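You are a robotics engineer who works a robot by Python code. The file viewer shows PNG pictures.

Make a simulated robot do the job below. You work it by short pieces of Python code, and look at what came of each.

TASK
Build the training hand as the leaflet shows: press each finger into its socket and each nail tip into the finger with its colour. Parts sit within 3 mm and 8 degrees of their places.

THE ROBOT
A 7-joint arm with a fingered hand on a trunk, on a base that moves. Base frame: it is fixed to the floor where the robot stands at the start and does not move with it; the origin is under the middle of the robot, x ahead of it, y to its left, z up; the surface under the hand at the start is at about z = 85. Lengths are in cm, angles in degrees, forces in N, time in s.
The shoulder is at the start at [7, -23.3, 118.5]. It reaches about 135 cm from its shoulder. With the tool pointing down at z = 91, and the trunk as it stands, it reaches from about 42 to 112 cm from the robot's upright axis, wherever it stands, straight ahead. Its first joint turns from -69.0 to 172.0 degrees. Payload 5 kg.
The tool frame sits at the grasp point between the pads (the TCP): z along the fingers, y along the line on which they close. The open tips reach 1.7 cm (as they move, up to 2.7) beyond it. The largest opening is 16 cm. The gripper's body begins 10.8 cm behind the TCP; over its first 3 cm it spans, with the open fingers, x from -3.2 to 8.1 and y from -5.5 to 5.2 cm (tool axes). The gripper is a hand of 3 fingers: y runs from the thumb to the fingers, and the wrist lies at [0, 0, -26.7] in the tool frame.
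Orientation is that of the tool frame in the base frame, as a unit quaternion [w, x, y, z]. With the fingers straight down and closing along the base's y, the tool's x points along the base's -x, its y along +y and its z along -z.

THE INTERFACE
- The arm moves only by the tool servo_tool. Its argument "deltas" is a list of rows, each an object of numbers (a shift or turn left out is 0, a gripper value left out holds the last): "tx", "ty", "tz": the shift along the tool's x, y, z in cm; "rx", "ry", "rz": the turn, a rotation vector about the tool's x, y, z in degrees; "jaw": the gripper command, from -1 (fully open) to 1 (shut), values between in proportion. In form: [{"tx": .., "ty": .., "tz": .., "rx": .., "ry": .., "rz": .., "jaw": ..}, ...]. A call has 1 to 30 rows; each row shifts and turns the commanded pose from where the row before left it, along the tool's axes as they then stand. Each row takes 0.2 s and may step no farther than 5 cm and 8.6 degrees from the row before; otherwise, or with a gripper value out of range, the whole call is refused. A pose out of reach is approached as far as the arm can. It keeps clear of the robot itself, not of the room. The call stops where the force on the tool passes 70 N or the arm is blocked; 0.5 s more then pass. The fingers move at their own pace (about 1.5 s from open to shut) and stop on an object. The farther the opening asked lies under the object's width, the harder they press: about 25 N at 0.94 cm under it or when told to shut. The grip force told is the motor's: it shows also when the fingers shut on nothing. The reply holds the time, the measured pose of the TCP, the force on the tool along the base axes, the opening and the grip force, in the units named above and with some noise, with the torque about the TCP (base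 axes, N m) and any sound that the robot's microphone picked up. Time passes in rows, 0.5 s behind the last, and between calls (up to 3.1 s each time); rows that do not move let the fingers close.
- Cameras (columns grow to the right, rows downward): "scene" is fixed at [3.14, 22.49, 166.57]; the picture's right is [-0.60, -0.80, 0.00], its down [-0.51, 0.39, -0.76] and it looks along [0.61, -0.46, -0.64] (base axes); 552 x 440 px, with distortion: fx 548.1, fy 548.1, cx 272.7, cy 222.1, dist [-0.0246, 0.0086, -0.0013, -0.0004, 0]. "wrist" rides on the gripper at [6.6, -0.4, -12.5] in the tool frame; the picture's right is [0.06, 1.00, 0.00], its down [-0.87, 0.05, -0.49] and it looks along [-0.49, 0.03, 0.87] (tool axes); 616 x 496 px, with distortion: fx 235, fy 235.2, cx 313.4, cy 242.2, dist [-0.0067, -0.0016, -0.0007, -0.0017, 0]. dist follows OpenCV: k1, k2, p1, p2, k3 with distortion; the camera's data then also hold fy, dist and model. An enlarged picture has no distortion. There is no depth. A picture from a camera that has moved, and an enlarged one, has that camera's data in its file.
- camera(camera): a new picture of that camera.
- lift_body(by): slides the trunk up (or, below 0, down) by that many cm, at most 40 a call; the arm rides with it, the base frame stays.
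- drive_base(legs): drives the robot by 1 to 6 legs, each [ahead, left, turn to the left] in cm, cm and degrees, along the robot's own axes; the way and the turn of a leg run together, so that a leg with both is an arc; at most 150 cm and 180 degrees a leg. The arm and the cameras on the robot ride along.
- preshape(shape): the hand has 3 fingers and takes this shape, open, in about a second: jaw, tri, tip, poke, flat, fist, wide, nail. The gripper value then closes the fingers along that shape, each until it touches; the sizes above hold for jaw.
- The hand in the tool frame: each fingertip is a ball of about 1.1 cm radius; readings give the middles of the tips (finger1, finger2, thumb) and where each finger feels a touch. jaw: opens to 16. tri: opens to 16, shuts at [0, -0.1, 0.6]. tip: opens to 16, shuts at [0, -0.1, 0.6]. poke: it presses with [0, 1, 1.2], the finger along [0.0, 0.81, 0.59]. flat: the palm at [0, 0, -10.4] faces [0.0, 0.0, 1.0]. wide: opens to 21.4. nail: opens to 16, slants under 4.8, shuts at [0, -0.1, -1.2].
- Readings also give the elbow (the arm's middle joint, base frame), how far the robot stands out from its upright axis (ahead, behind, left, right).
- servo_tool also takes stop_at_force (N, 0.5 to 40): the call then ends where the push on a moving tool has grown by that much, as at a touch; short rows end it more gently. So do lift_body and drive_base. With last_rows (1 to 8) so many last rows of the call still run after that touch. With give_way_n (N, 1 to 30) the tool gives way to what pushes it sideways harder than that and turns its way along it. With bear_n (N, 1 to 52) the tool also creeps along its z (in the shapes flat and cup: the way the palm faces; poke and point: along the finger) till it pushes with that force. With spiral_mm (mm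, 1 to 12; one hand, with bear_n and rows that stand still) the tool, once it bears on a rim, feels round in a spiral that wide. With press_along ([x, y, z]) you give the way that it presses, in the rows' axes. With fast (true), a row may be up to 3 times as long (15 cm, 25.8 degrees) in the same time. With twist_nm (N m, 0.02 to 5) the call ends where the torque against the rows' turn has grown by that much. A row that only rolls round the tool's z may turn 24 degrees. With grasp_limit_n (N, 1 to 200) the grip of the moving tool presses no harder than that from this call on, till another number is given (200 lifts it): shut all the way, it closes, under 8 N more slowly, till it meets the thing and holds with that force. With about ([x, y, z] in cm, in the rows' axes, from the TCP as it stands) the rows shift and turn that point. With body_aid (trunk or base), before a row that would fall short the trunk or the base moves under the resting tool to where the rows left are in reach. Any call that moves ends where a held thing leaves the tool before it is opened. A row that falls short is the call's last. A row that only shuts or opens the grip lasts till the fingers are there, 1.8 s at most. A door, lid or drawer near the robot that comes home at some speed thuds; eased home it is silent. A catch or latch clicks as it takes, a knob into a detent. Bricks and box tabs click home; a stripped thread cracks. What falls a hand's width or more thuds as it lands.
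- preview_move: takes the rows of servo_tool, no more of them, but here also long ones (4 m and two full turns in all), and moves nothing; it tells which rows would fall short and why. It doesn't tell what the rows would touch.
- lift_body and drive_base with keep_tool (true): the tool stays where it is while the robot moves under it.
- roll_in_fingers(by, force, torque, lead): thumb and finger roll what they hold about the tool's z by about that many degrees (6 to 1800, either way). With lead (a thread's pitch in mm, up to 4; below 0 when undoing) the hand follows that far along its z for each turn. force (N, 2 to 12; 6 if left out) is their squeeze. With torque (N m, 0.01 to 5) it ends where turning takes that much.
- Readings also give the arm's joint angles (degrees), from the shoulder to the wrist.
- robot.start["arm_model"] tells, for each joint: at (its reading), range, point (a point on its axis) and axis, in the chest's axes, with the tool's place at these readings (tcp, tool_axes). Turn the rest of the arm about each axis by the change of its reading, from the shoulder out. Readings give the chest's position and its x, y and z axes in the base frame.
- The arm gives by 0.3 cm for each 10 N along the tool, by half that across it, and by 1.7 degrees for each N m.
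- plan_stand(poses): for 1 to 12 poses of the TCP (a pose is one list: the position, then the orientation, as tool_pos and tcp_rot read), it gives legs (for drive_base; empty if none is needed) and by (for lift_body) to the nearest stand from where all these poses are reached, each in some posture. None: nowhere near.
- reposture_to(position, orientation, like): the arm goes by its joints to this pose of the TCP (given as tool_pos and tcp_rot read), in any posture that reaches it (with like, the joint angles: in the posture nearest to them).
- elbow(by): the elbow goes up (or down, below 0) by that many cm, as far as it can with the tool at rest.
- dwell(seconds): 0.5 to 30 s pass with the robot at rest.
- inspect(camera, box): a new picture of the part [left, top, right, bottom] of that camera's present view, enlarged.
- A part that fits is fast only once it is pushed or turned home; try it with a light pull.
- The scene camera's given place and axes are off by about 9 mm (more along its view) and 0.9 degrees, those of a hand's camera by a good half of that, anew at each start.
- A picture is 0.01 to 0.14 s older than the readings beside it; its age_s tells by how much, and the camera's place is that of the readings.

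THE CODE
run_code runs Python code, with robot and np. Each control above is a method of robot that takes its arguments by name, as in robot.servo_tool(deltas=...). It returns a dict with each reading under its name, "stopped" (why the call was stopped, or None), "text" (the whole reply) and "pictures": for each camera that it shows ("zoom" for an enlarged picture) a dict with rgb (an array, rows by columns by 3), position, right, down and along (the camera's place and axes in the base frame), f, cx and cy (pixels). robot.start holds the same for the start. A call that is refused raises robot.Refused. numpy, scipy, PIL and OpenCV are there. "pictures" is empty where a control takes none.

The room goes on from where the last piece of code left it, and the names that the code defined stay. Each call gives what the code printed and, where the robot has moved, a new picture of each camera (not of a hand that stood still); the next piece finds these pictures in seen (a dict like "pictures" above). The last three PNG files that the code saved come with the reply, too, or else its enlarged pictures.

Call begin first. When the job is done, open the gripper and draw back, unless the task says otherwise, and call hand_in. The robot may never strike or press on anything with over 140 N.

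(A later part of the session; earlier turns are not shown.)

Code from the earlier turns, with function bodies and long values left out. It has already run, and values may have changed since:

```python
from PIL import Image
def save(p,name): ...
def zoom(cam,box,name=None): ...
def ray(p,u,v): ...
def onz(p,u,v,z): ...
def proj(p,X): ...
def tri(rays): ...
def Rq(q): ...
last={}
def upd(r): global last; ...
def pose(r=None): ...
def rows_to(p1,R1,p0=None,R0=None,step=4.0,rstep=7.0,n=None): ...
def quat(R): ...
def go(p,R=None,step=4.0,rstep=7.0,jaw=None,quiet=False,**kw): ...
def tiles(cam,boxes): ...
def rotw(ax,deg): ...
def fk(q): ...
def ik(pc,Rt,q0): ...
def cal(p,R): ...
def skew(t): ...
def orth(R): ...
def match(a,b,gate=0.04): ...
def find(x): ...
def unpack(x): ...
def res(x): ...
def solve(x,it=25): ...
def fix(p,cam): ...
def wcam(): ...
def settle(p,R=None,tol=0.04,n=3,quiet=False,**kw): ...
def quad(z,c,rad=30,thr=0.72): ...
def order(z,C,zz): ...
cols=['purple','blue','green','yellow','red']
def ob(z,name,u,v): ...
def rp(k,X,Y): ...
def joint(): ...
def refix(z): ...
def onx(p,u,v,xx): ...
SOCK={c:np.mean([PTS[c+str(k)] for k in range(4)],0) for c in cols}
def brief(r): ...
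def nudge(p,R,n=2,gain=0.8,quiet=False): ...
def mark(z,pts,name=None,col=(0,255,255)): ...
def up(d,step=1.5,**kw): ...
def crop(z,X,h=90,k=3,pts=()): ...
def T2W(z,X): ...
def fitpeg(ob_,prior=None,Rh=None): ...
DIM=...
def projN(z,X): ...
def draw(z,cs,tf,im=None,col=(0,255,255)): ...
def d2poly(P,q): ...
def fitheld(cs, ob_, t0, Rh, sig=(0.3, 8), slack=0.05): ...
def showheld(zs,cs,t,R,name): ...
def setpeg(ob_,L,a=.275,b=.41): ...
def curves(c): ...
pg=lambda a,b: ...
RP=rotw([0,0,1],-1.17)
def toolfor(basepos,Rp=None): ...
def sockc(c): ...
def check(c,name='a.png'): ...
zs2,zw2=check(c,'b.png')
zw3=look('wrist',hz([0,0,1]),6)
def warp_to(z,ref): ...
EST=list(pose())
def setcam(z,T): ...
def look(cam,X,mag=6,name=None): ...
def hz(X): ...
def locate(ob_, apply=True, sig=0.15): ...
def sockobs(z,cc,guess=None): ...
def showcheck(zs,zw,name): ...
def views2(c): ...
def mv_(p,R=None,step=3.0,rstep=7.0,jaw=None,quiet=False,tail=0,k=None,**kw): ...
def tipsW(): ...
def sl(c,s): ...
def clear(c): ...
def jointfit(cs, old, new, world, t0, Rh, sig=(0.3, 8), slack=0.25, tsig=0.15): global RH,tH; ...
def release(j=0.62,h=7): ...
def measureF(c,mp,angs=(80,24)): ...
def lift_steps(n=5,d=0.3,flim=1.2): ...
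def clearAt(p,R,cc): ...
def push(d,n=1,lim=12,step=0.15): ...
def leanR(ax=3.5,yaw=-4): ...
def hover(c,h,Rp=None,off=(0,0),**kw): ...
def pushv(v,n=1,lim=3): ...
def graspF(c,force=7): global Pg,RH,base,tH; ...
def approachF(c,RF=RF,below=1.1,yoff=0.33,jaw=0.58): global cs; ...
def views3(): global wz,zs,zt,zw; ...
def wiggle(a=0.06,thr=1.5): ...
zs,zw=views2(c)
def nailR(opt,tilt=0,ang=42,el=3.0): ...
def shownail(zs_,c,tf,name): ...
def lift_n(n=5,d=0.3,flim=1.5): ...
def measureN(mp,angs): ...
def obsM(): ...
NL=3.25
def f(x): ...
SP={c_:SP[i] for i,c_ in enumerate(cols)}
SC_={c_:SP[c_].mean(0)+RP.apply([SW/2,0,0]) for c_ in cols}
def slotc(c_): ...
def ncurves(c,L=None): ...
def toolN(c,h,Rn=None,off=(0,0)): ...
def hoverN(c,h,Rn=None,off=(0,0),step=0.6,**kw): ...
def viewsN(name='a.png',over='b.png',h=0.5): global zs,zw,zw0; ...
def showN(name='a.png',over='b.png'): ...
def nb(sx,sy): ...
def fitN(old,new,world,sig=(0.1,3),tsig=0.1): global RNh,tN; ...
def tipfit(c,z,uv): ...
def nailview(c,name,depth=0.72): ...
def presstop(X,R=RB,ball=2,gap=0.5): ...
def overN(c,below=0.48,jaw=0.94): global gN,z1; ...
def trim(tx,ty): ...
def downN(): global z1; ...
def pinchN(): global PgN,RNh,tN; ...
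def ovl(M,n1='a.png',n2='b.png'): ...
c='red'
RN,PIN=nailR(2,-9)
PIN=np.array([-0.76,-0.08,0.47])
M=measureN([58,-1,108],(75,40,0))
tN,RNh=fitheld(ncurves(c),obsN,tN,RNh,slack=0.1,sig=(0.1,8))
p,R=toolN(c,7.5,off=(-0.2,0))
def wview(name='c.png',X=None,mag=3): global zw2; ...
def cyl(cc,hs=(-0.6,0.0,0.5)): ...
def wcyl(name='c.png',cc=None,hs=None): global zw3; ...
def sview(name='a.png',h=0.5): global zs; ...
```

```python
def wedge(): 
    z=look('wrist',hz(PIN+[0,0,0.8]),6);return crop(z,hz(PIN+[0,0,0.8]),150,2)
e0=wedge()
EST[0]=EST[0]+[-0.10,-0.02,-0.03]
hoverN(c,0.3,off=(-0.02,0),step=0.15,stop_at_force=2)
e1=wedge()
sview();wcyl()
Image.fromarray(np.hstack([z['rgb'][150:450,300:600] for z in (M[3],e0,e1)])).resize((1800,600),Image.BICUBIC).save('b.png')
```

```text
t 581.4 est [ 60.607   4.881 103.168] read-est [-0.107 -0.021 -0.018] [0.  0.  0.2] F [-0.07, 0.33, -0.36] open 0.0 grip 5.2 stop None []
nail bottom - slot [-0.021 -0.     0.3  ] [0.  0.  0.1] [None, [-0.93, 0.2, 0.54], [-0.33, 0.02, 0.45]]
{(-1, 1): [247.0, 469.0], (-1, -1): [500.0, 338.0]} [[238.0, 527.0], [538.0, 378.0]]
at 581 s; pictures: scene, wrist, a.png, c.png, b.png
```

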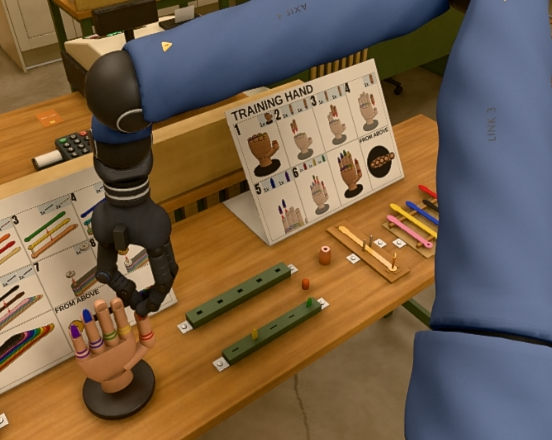

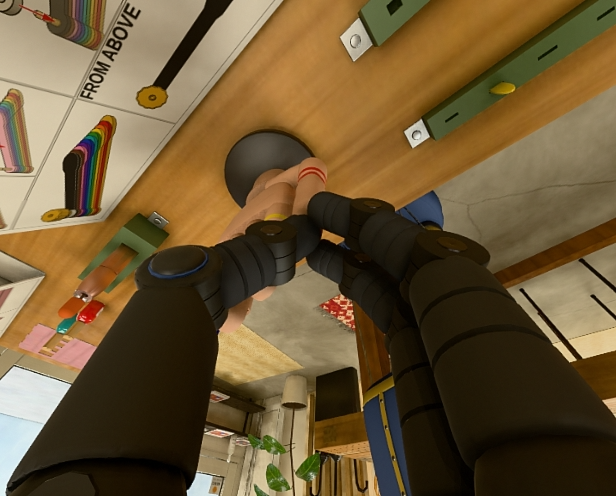

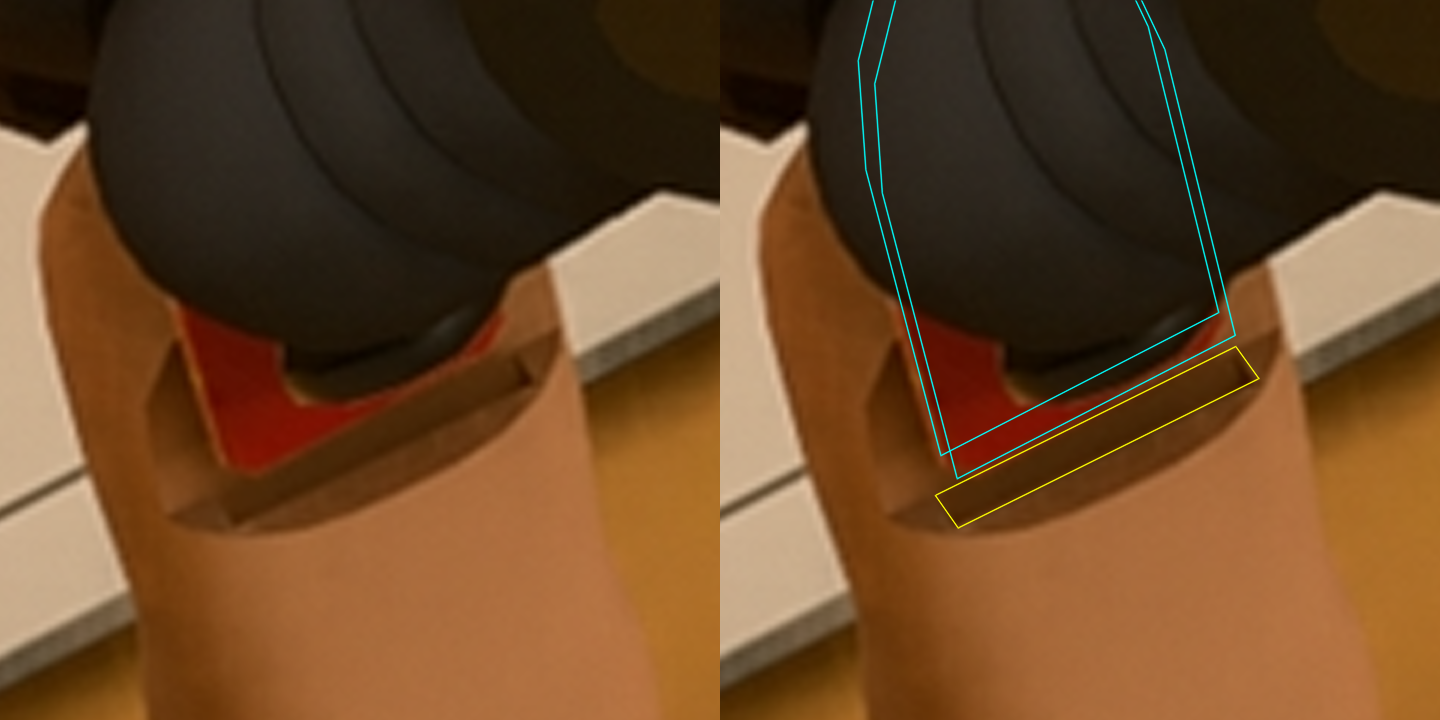

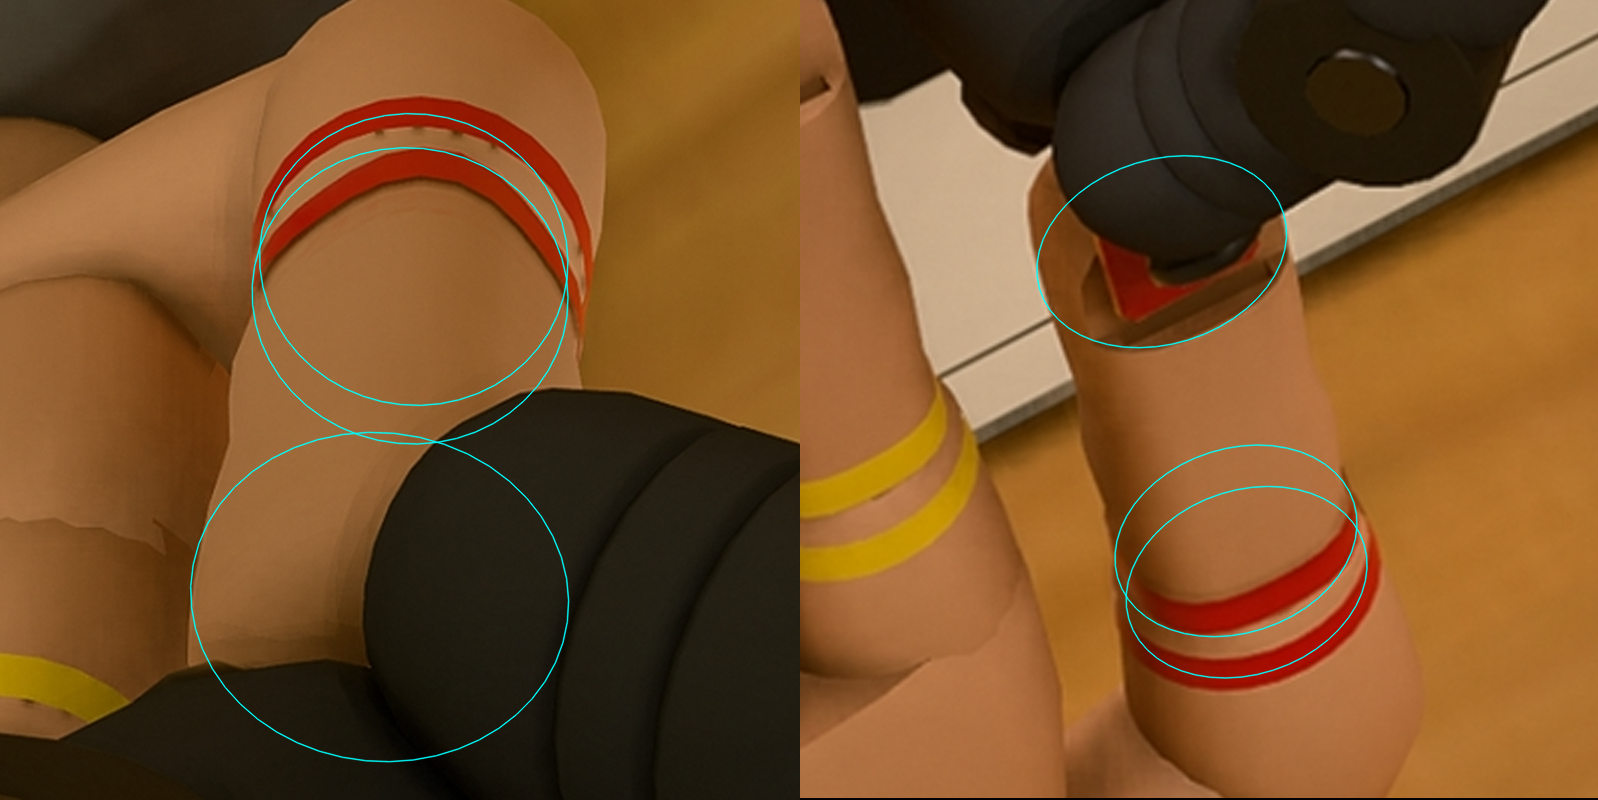

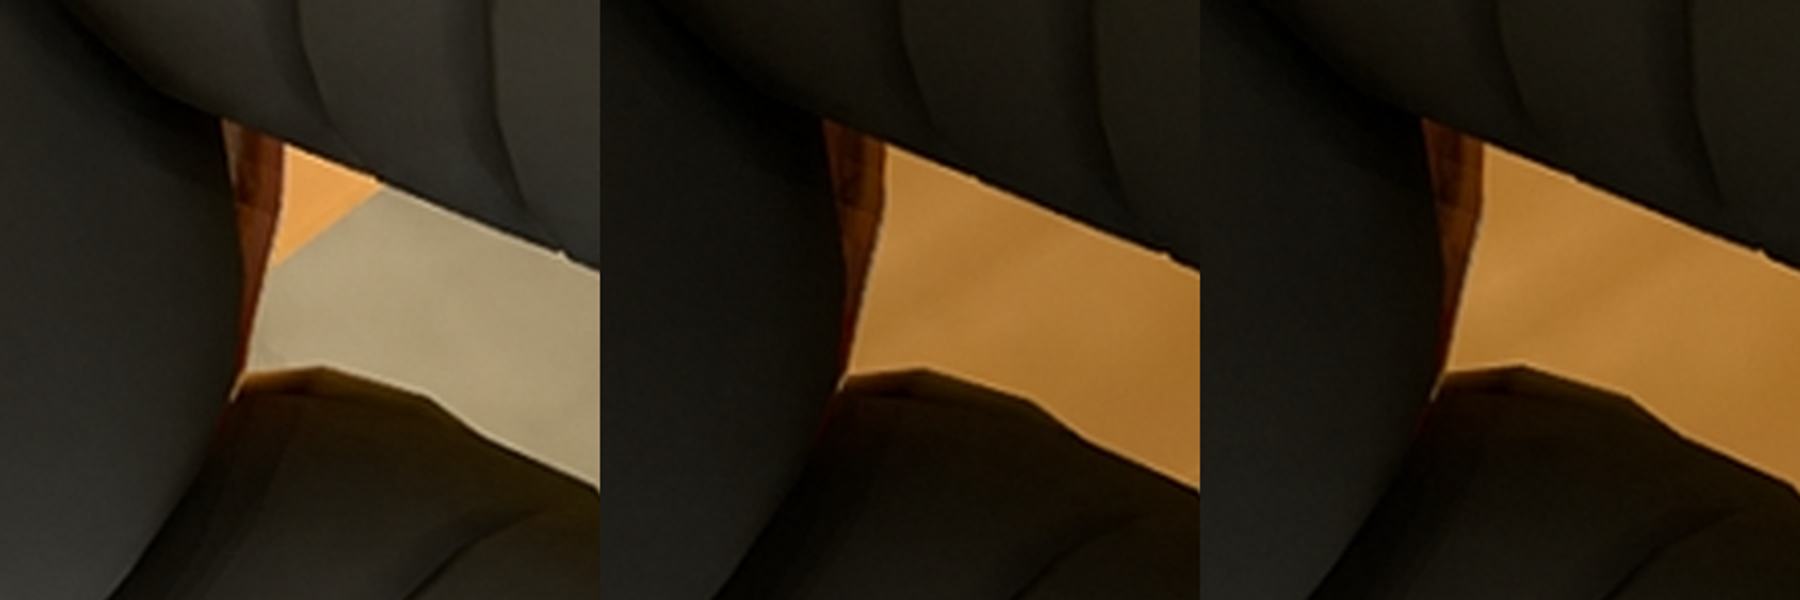

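```python
EST[0]=EST[0]+[-0.03,0.01,-0.02]
hoverN(c,0.15,off=(0.03,0),step=0.15,stop_at_force=2)
e2=wedge()
sview()
Image.fromarray(np.hstack([z['rgb'][150:450,300:600] for z in (M[3],e1,e2)])).resize((1800,600),Image.BICUBIC).save('b.png')
```

```text
t 582.6 est [ 60.657   4.881 103.018] read-est [-0.007 -0.041  0.202] [0.  0.  0.2] F [0.11, 0.23, 0.07] open 0.0 grip 4.9 stop None []
nail bottom - slot [ 0.029 -0.     0.15 ] [0.  0.  0.1] [None, [-0.94, 0.12, 0.54], [-0.33, -0.04, 0.49]]
{(-1, 1): [248.0, 484.0], (-1, -1): [500.0, 354.0]} [[238.0, 527.0], [538.0, 378.0]]
at 583 s; pictures: scene, wrist, a.png, b.png
```

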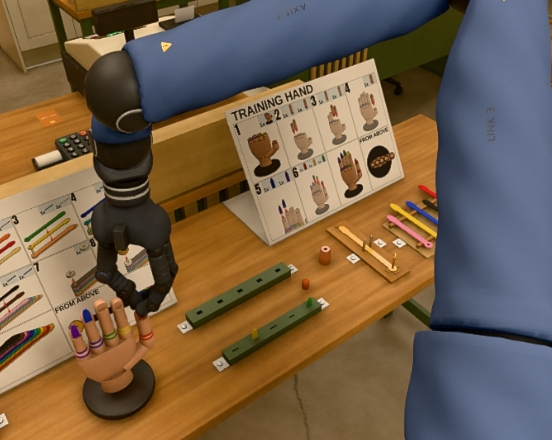

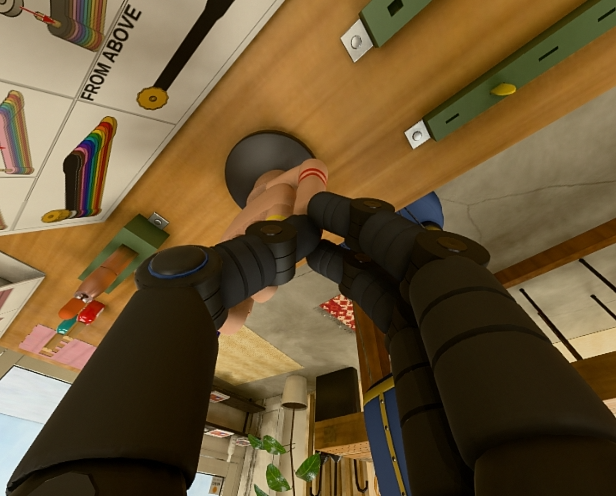

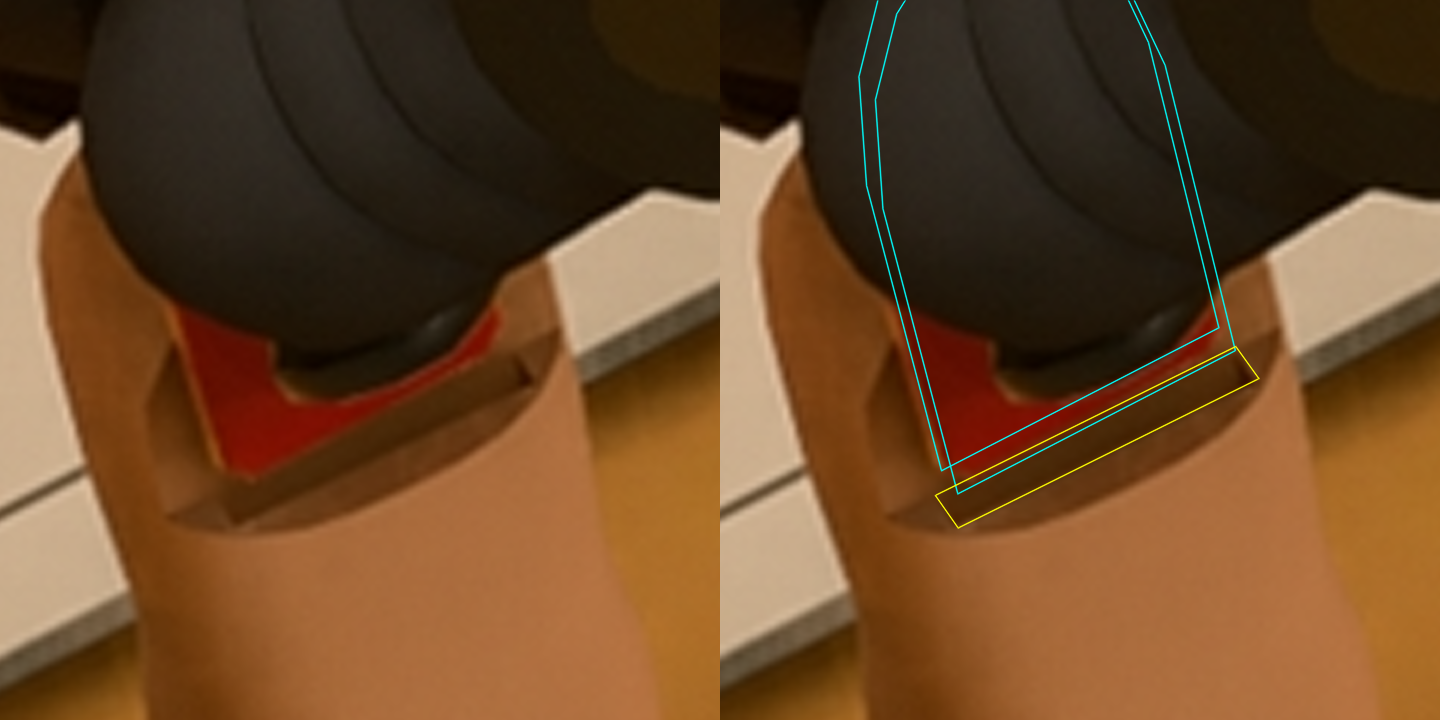

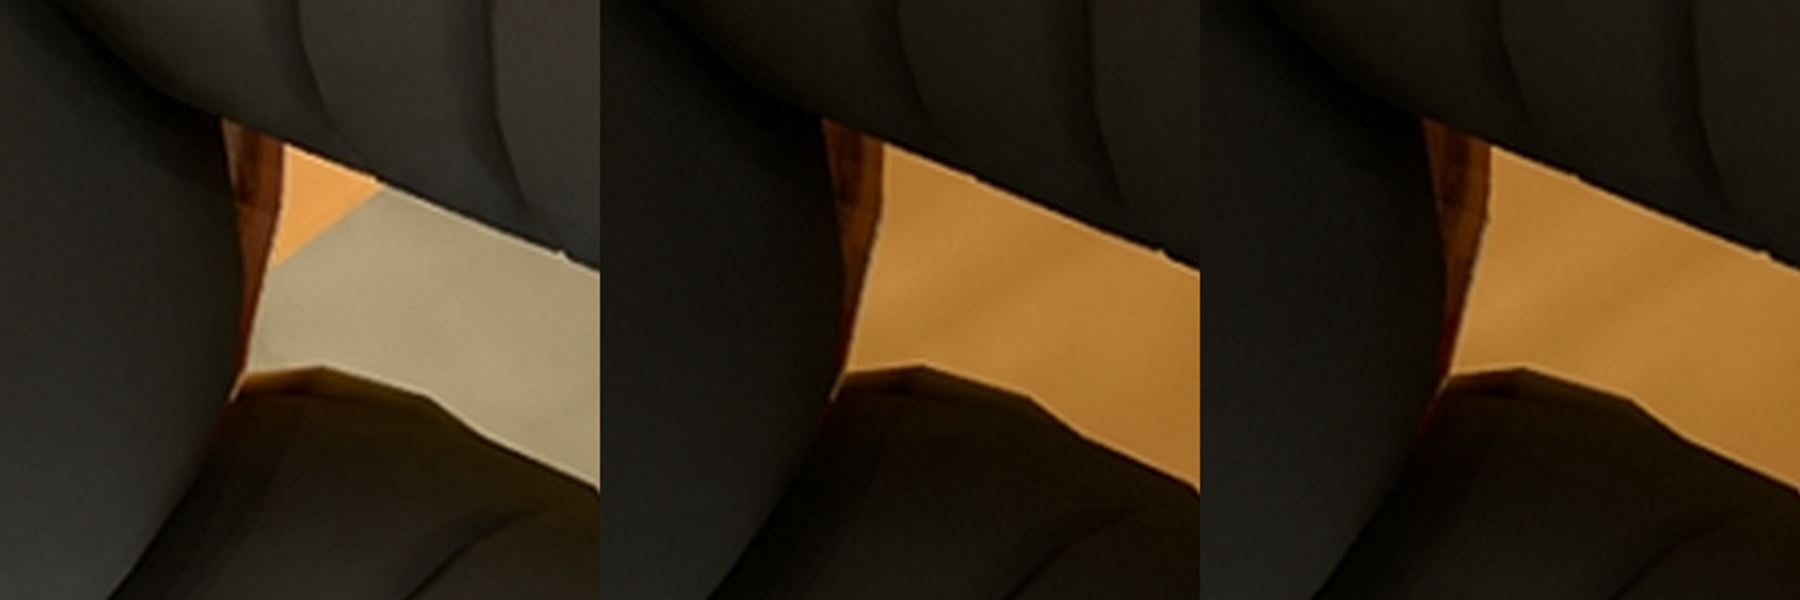

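```python
mv_(EST[0]+[-0.02,-0.01,-0.1],tail=2)
pushv(np.array([0,0,-0.11]),2,lim=1.0)
e3=wedge()
sview()
Image.fromarray(np.hstack([z['rgb'][150:450,300:600] for z in (M[3],e2,e3)])).resize((1800,600),Image.BICUBIC).save('b.png')
```

```text
t 583.5 est [ 60.637   4.871 102.918] read-est [ 0.113  0.019 -0.138] [0.  0.  0.1] F [-0.1, 0.0, 0.01] open 0.0 grip 5.0 stop None []
est [ 60.64   4.87 102.81] F [-0.32  0.   -0.2 ] open 0.0 [None, [-0.9, 0.13, 0.45], [-0.29, 0.01, 0.47]] None []
est [ 60.64   4.87 102.7 ] F [-0.22 -0.16 -0.23] open 0.0 [None, [-0.82, 0.04, 0.51], [-0.31, 0.0, 0.53]] None []
nail bottom - slot [ 0.009 -0.011 -0.17 ] [0.  0.  0.1] [None, [-0.82, 0.04, 0.51], [-0.31, 0.0, 0.53]]
{(-1, 1): [265.0, 533.0], (-1, -1): [516.0, 403.0]} [[238.0, 527.0], [538.0, 378.0]]
at 585 s; pictures: scene, wrist, a.png, b.png
```

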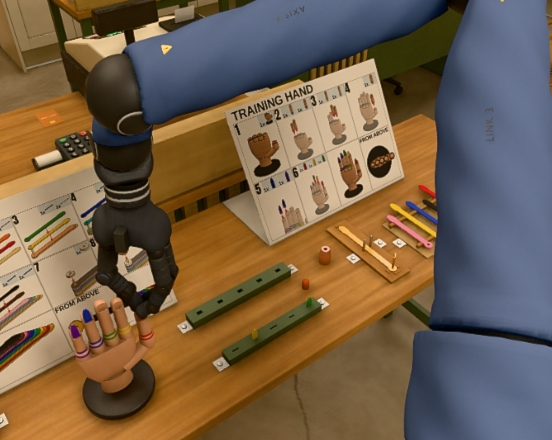

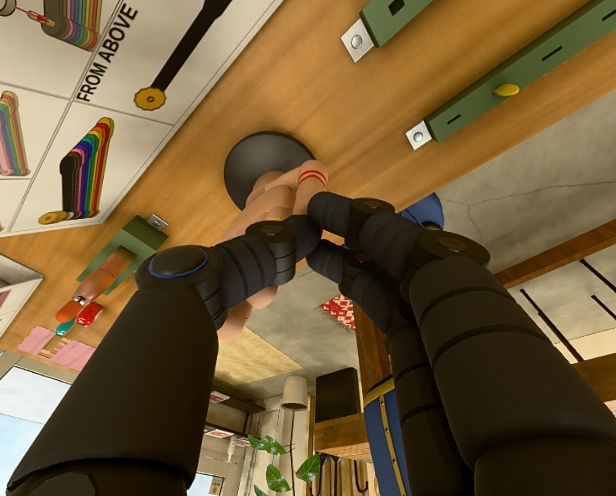

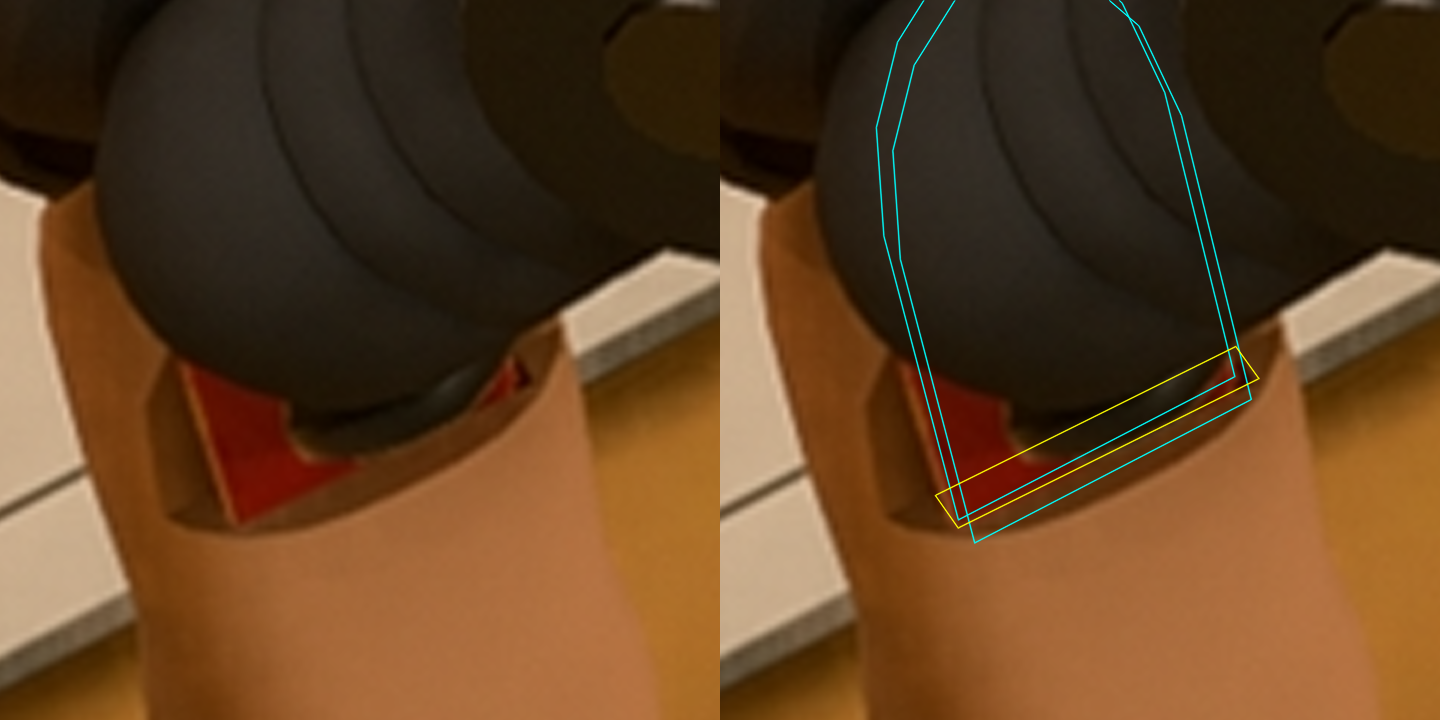

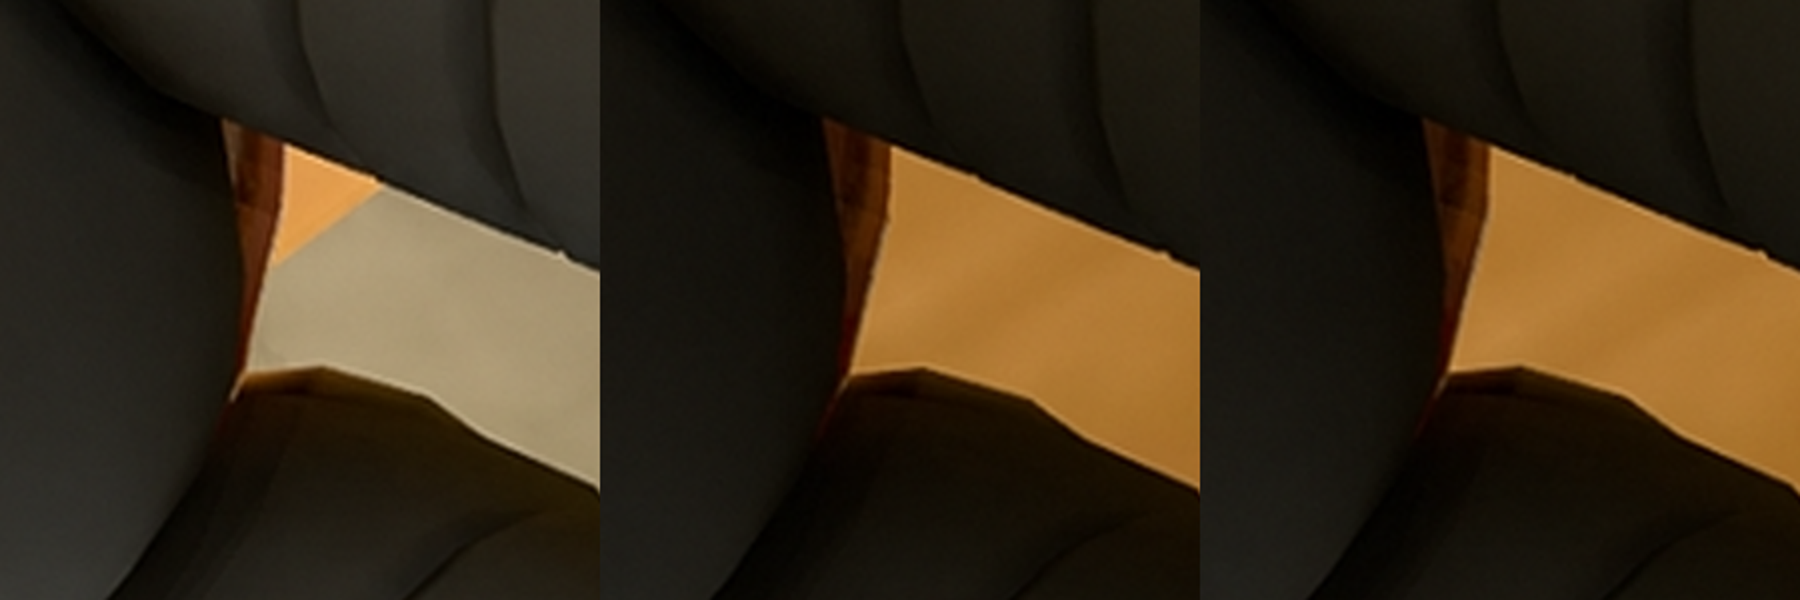

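```python
pushv(np.array([0,0,-0.07]),2,lim=0.6)
r=upd(robot.servo_tool(deltas=[{'jaw':0.9},{'tx':0},{'tx':0}]));print(r['opening'],r.get('touch'),r['mean force'])
z0=nailview(c,'b.png',depth=0.65)
mv_(EST[0]+[0,0,1.5],step=0.5,stop_at_force=2);mv_(EST[0]+[0,0,4],step=1,stop_at_force=2)
nailview(c,'a.png',depth=0.65)
for ball in range(3):
    b=np.array([[1.5,0.6,0.53],[-1.5,0.6,0.53],[0,-0.65,0.4]]);p=SC_[c]+[0,0,2.62+1.1]-RN.apply(b[ball]);print(ball,(p+RN.apply(b)).round(2).tolist())
```

```text
est [ 60.64   4.87 102.63] F [-0.4   0.23  0.52] open 0.0 [None, [-0.9, 0.11, 0.57], [-0.28, 0.02, 0.46]] None []
0.75 None [-0.08, -0.09, -0.16]
t 588.3 est [ 60.637   4.871 104.128] read-est [-0.027 -0.051 -0.028] [-0.1 -0.1  0.1] F [0.0, 0.3, -0.7] open 0.75 grip 0.1 stop None []
t 590.4 est [ 60.65    4.886 108.135] read-est [0.03  0.034 0.015] [ 0.1  0.1 -0. ] F [1.4, -0.2, 0.2] open 0.75 grip 0.1 stop None []
0 [[59.99, 5.42, 103.57], [58.03, 7.65, 104.02], [59.96, 7.33, 104.0]]
1 [[61.94, 3.19, 103.11], [59.99, 5.42, 103.57], [61.92, 5.1, 103.55]]
2 [[60.01, 3.51, 103.13], [58.05, 5.74, 103.58], [59.99, 5.42, 103.57]]
at 590 s; pictures: scene, wrist, b.png, a.png
```

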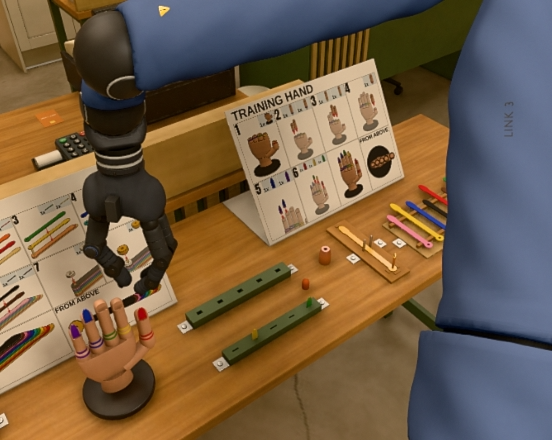

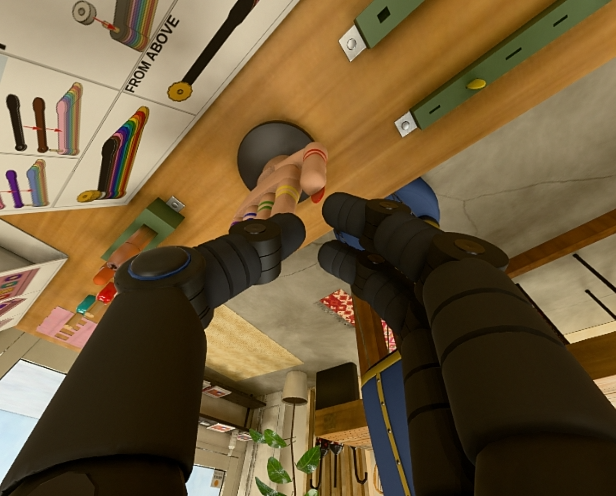

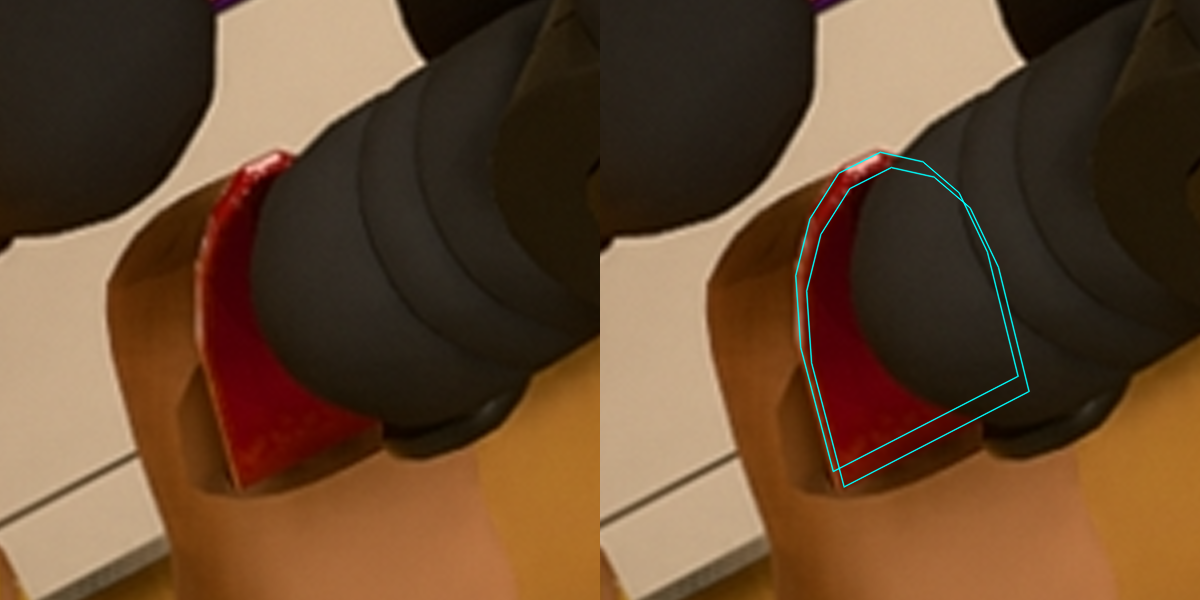

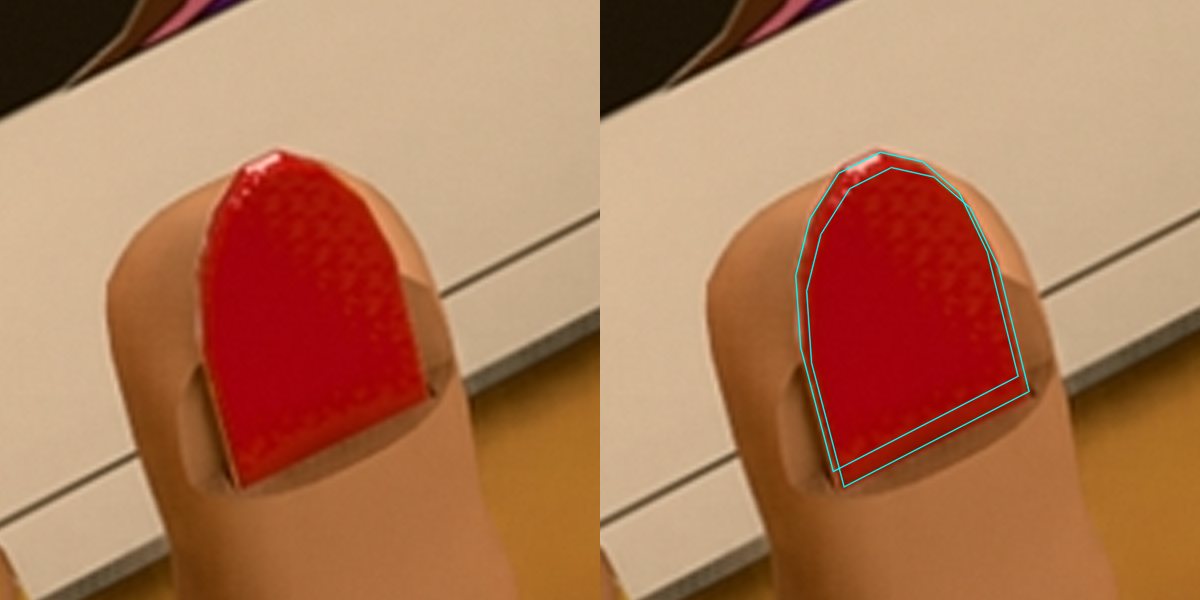

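```python
presstop(SC_[c]+[0,0,NL-0.64],RN,ball=1)
r=pushv(np.array([0,0,-0.11]),9,lim=5)
print(r['text'][-300:])
```

```text
t 592.7 est [ 61.444   4.615 106.393] read-est [-0.004  0.175  0.097] [-0.   0.1 -0.3] F [0.4, 0.1, -1.1] open 0.01 grip 10.4 stop None []
t 594.2 est [ 61.444   4.615 104.393] read-est [-0.034 -0.015  0.077] [-0.   0.1 -0.3] F [-0.07, -0.41, 0.01] open 0.01 grip 9.4 stop None []
est [ 61.44   4.61 104.28] F [ 0.15 -0.27 -0.4 ] open 0.01 None None []
est [ 61.44   4.61 104.17] F [-0.11 -0.07  0.46] open 0.01 None None []
est [ 61.44   4.61 104.06] F [ 0.41 -0.08  0.13] open 0.01 None None []
est [ 61.44   4.61 103.95] F [-0.08  0.11  0.13] open 0.01 None None []
est [ 61.44   4.61 103.84] F [ 0.22  0.27 -0.21] open 0.01 None None []
est [ 61.44   4.61 103.73] F [ 0.02 -0.36 -0.38] open 0.01 None None []
est [ 61.44   4.61 103.62] F [-0.35  0.17  0.3 ] open 0.01 None None []
est [ 61.44   4.61 103.51] F [-0.18  0.49  0.08] open 0.01 None None []
est [ 61.44   4.61 103.4 ] F [0.45 0.13 0.51] open 0.01 None None []
w a turn about the tool's z of: [220.0, -120.0]
trunk travel left (down, up): [-57.6, 36.4]
robot x, y, heading: [-9.99, 18.07, 25.2]
stands out: [65.6, 28.0, 28.0, 79.3]
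chest position: [-9.46, 17.51, 118.56]
chest axes: [[0.9051, 0.4252, -0.0027], [-0.4252, 0.9051, 0.0052], [0.0047, -0.0035, 1.0]]
at 603 s; pictures: scene, wrist
```

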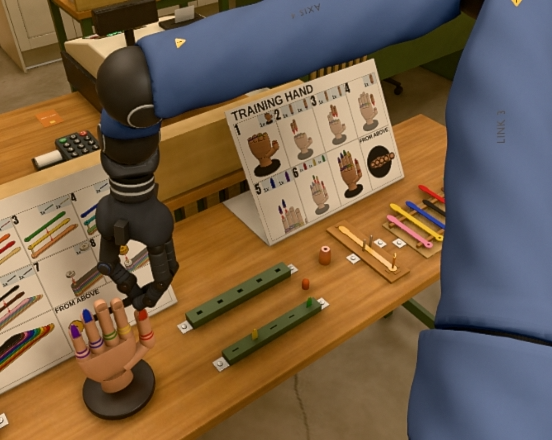

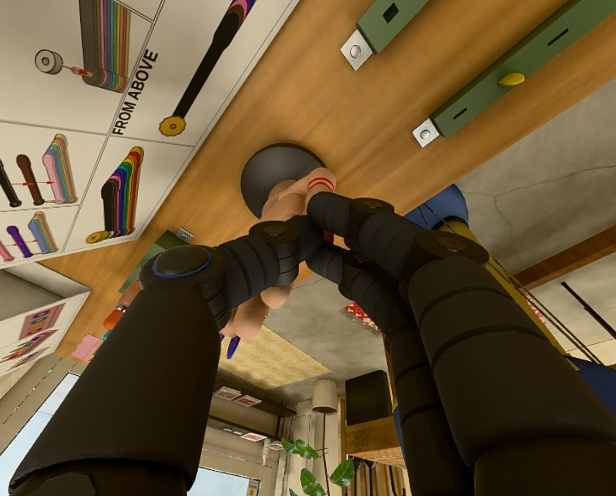

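```python
print(last['fingertips'],last['tool_pos'] if 'tool_pos' in last else '',EST[0]);print([hz(np.array(b)) for b in last['fingertips']])
z=look('scene',SC_[c]+[0,0,2.3],6);z=crop(z,SC_[c]+[0,0,2.3],100,3);im=draw(z,ncurves(c,NL-0.65),lambda C:SC_[c]+[0,0,NL-0.65]+RP.apply(C))
w=look('wrist',SC_[c]+[0,0,2.3],6);w=crop(w,SC_[c]+[0,0,2.3],150,2);imw=draw(w,ncurves(c,NL-0.65),lambda C:SC_[c]+[0,0,NL-0.65]+RP.apply(C))
Image.fromarray(np.hstack([z['rgb'],im,imw])).save('a.png')
```

```text
[[1.53, 0.64, 0.61], [-1.51, 0.61, 0.6], [0.06, -0.53, 0.41]] [61.41, 4.59, 103.53] [ 61.444   4.615 103.403]
[array([ 61.921,   3.156, 102.527]), array([ 59.97 ,   5.439, 103.003]), array([ 61.864,   4.978, 103.023])]
at 605 s; pictures: a.png
```

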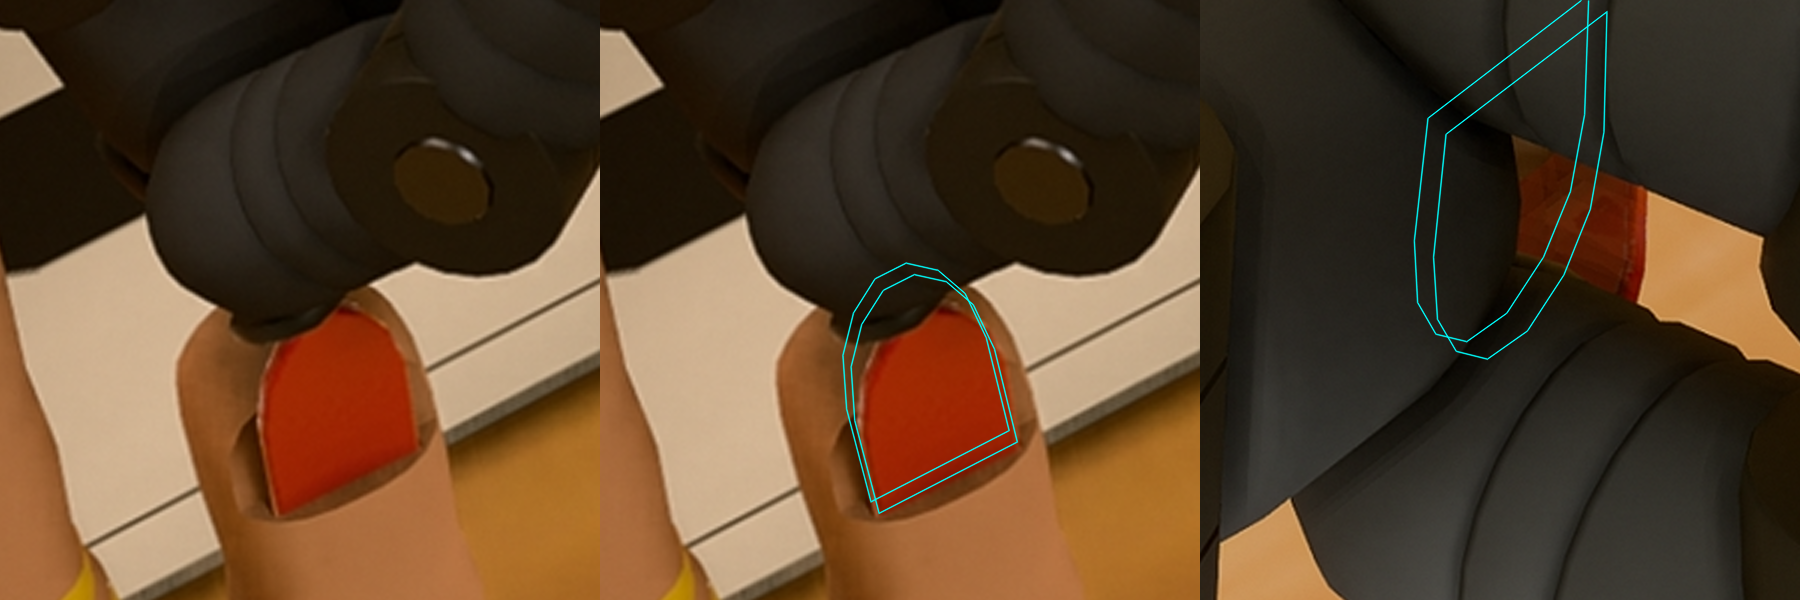

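```python
mv_(EST[0]+[0,0,1.2],step=0.3,stop_at_force=2);mv_(EST[0]+[0,0,3],step=1,tail=2)
z=nailview(c,'a.png',depth=0.65)
w=look('wrist',SC_[c]+[0,0,1.8],6);w=crop(w,SC_[c]+[0,0,1.8],150,2);imw=draw(w,ncurves(c,NL-0.65),lambda C:SC_[c]+[0,0,NL-0.65]+RP.apply(C))
Image.fromarray(np.hstack([w['rgb'],imw])).save('b.png')
```

```text
t 608.1 est [ 61.444   4.615 104.603] read-est [ 0.086 -0.005  0.137] [-0. -0. -0.] F [-0.4, 0.3, -0.1] open 0.01 grip 10.1 stop None []
t 609.7 est [ 61.479   4.598 107.596] read-est [ 0.081 -0.038 -0.016] [-0. -0. -0.] F [-0.03, -0.03, 0.05] open 0.01 grip 9.8 stop None []
at 610 s; pictures: scene, wrist, a.png, b.png
```

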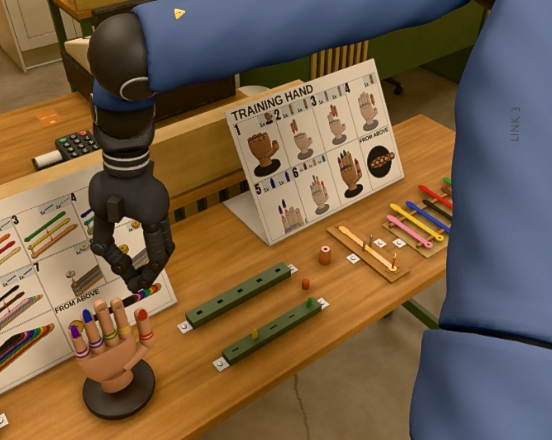

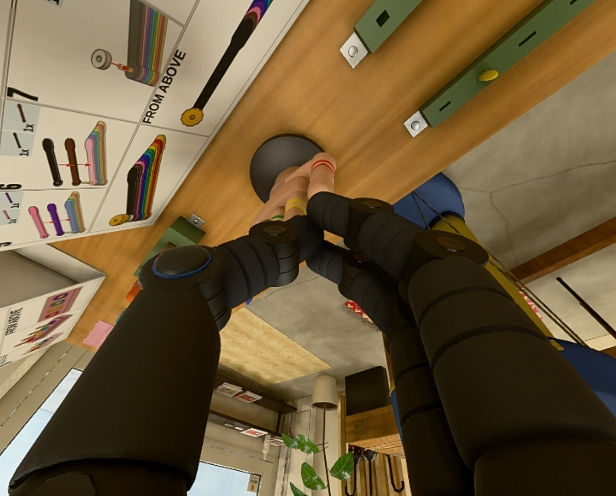

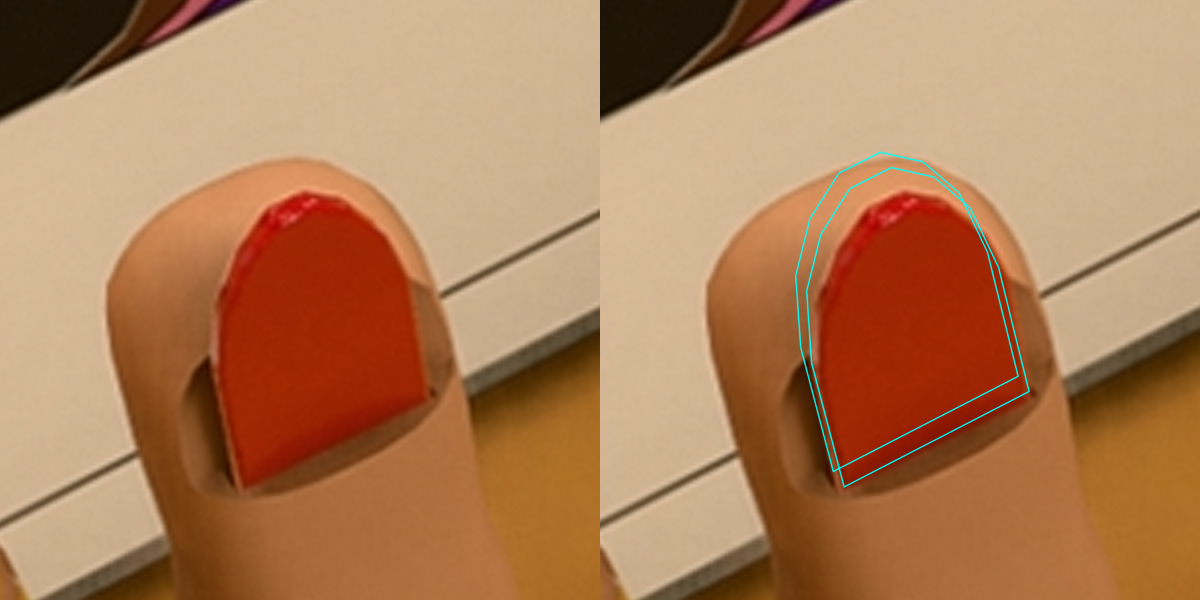

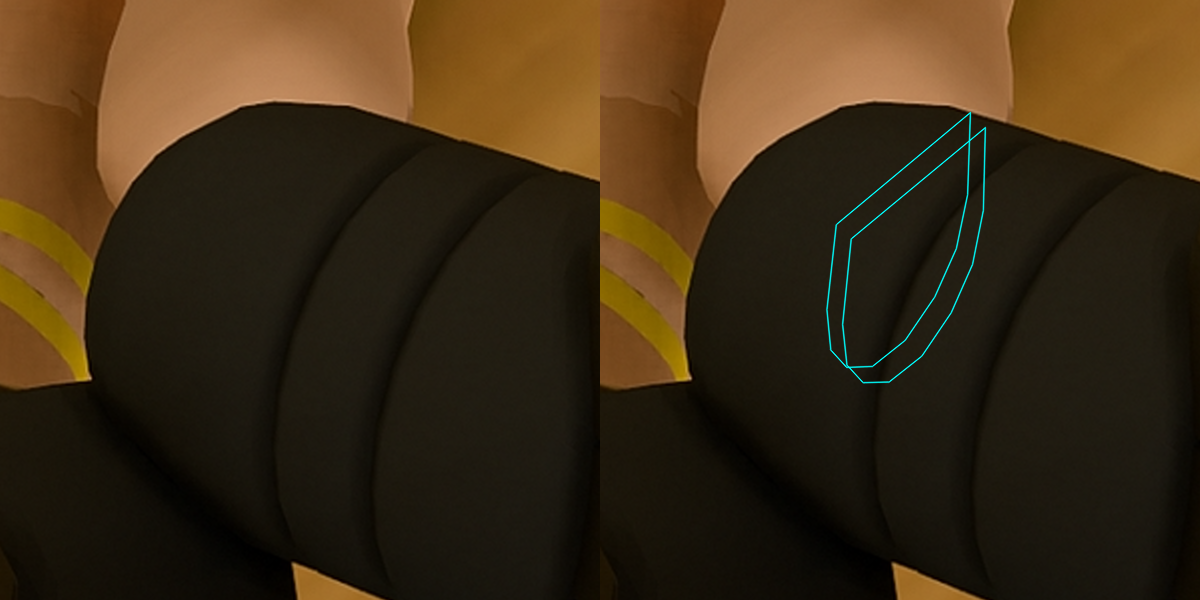

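```python
Rv=toolN(c,0)[1];CR=np.array([-0.745,0.0,0.5])
def vpos(dx,dz,R=None,cr=None):
    R=Rv if R is None else R;cr=CR if cr is None else cr
    return SC_[c]+[dx,0,2.6+0.63+dz]-R.apply(cr)
def pview(name='a.png'):
    z=look('scene',SC_[c]+[0,0,1.8],6);z=crop(z,SC_[c]+[0,0,1.8],100,3);im=draw(z,ncurves(c,NL-0.65),lambda C:SC_[c]+[0,0,NL-0.65]+RP.apply(C))
    w=look('wrist',SC_[c]+[0,0,2.3],6);w=crop(w,SC_[c]+[0,0,2.3],150,2);imw=draw(w,ncurves(c,NL-0.65),lambda C:SC_[c]+[0,0,NL-0.65]+RP.apply(C))
    Image.fromarray(np.hstack([z['rgb'],im,imw])).save(name)
mv_(vpos(-0.45,3.0),Rv,step=1,tail=2)
mv_(vpos(-0.45,1.0),Rv,step=0.5,tail=2,stop_at_force=1.5)
mv_(vpos(-0.45,0.2),Rv,step=0.2,tail=2,stop_at_force=1.5);print(last.get('touch'))
pview('a.png')
mv_(vpos(0.0,0.2),Rv,step=0.1,tail=2,stop_at_force=1.5);print(last.get('touch'))
pview('b.png')
```

```text
t 613.4 est [ 60.117   4.849 106.452] read-est [0.093 0.101 0.048] [ 0.2 -0.1  0. ] F [-0.29, 0.12, -0.31] open 0.01 grip 9.8 stop None []
t 615.1 est [ 60.117   4.849 104.452] read-est [0.113 0.051 0.008] [ 0.2 -0.1  0. ] F [0.03, 0.05, -0.09] open 0.01 grip 9.7 stop None []
t 616.9 est [ 60.117   4.849 103.652] read-est [0.033 0.031 0.268] [ 0.2 -0.1  0. ] F [0.22, -0.09, -0.24] open 0.01 grip 10.1 stop None []
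None
Traceback (most recent call last):
  File "code144", line 12, in <module>
    pview('a.png')
    ~~~~~^^^^^^^^^
  File "code144", line 7, in pview
    w=look('wrist',SC_[c]+[0,0,2.3],6);w=crop(w,SC_[c]+[0,0,2.3],150,2);imw=draw(w,ncurves(c,NL-0.65),lambda C:SC_[c]+[0,0,NL-0.65]+RP.apply(C))
  File "code34", line 11, in look
    def look(cam,X,mag=6,name=None): return setcam(_look(cam,X,mag,name),EST)
                                            ~~~~~~^^^^^^^^^^^^^^^^^^^^^^^^^^^
  File "code34", line 8, in setcam
    q['position']=T[0]+T[1].apply(CT);q['right'],q['down'],q['along']=(T[1]*CR).as_matrix().T
                                                                       ~~~~^~~
TypeError: Argument 'other' has incorrect type (expected scipy.spatial.transform._rotation.Rotation, got numpy.ndarray)
at 617 s; pictures: scene, wrist, 914_zoom.png, 915_zoom.png
```

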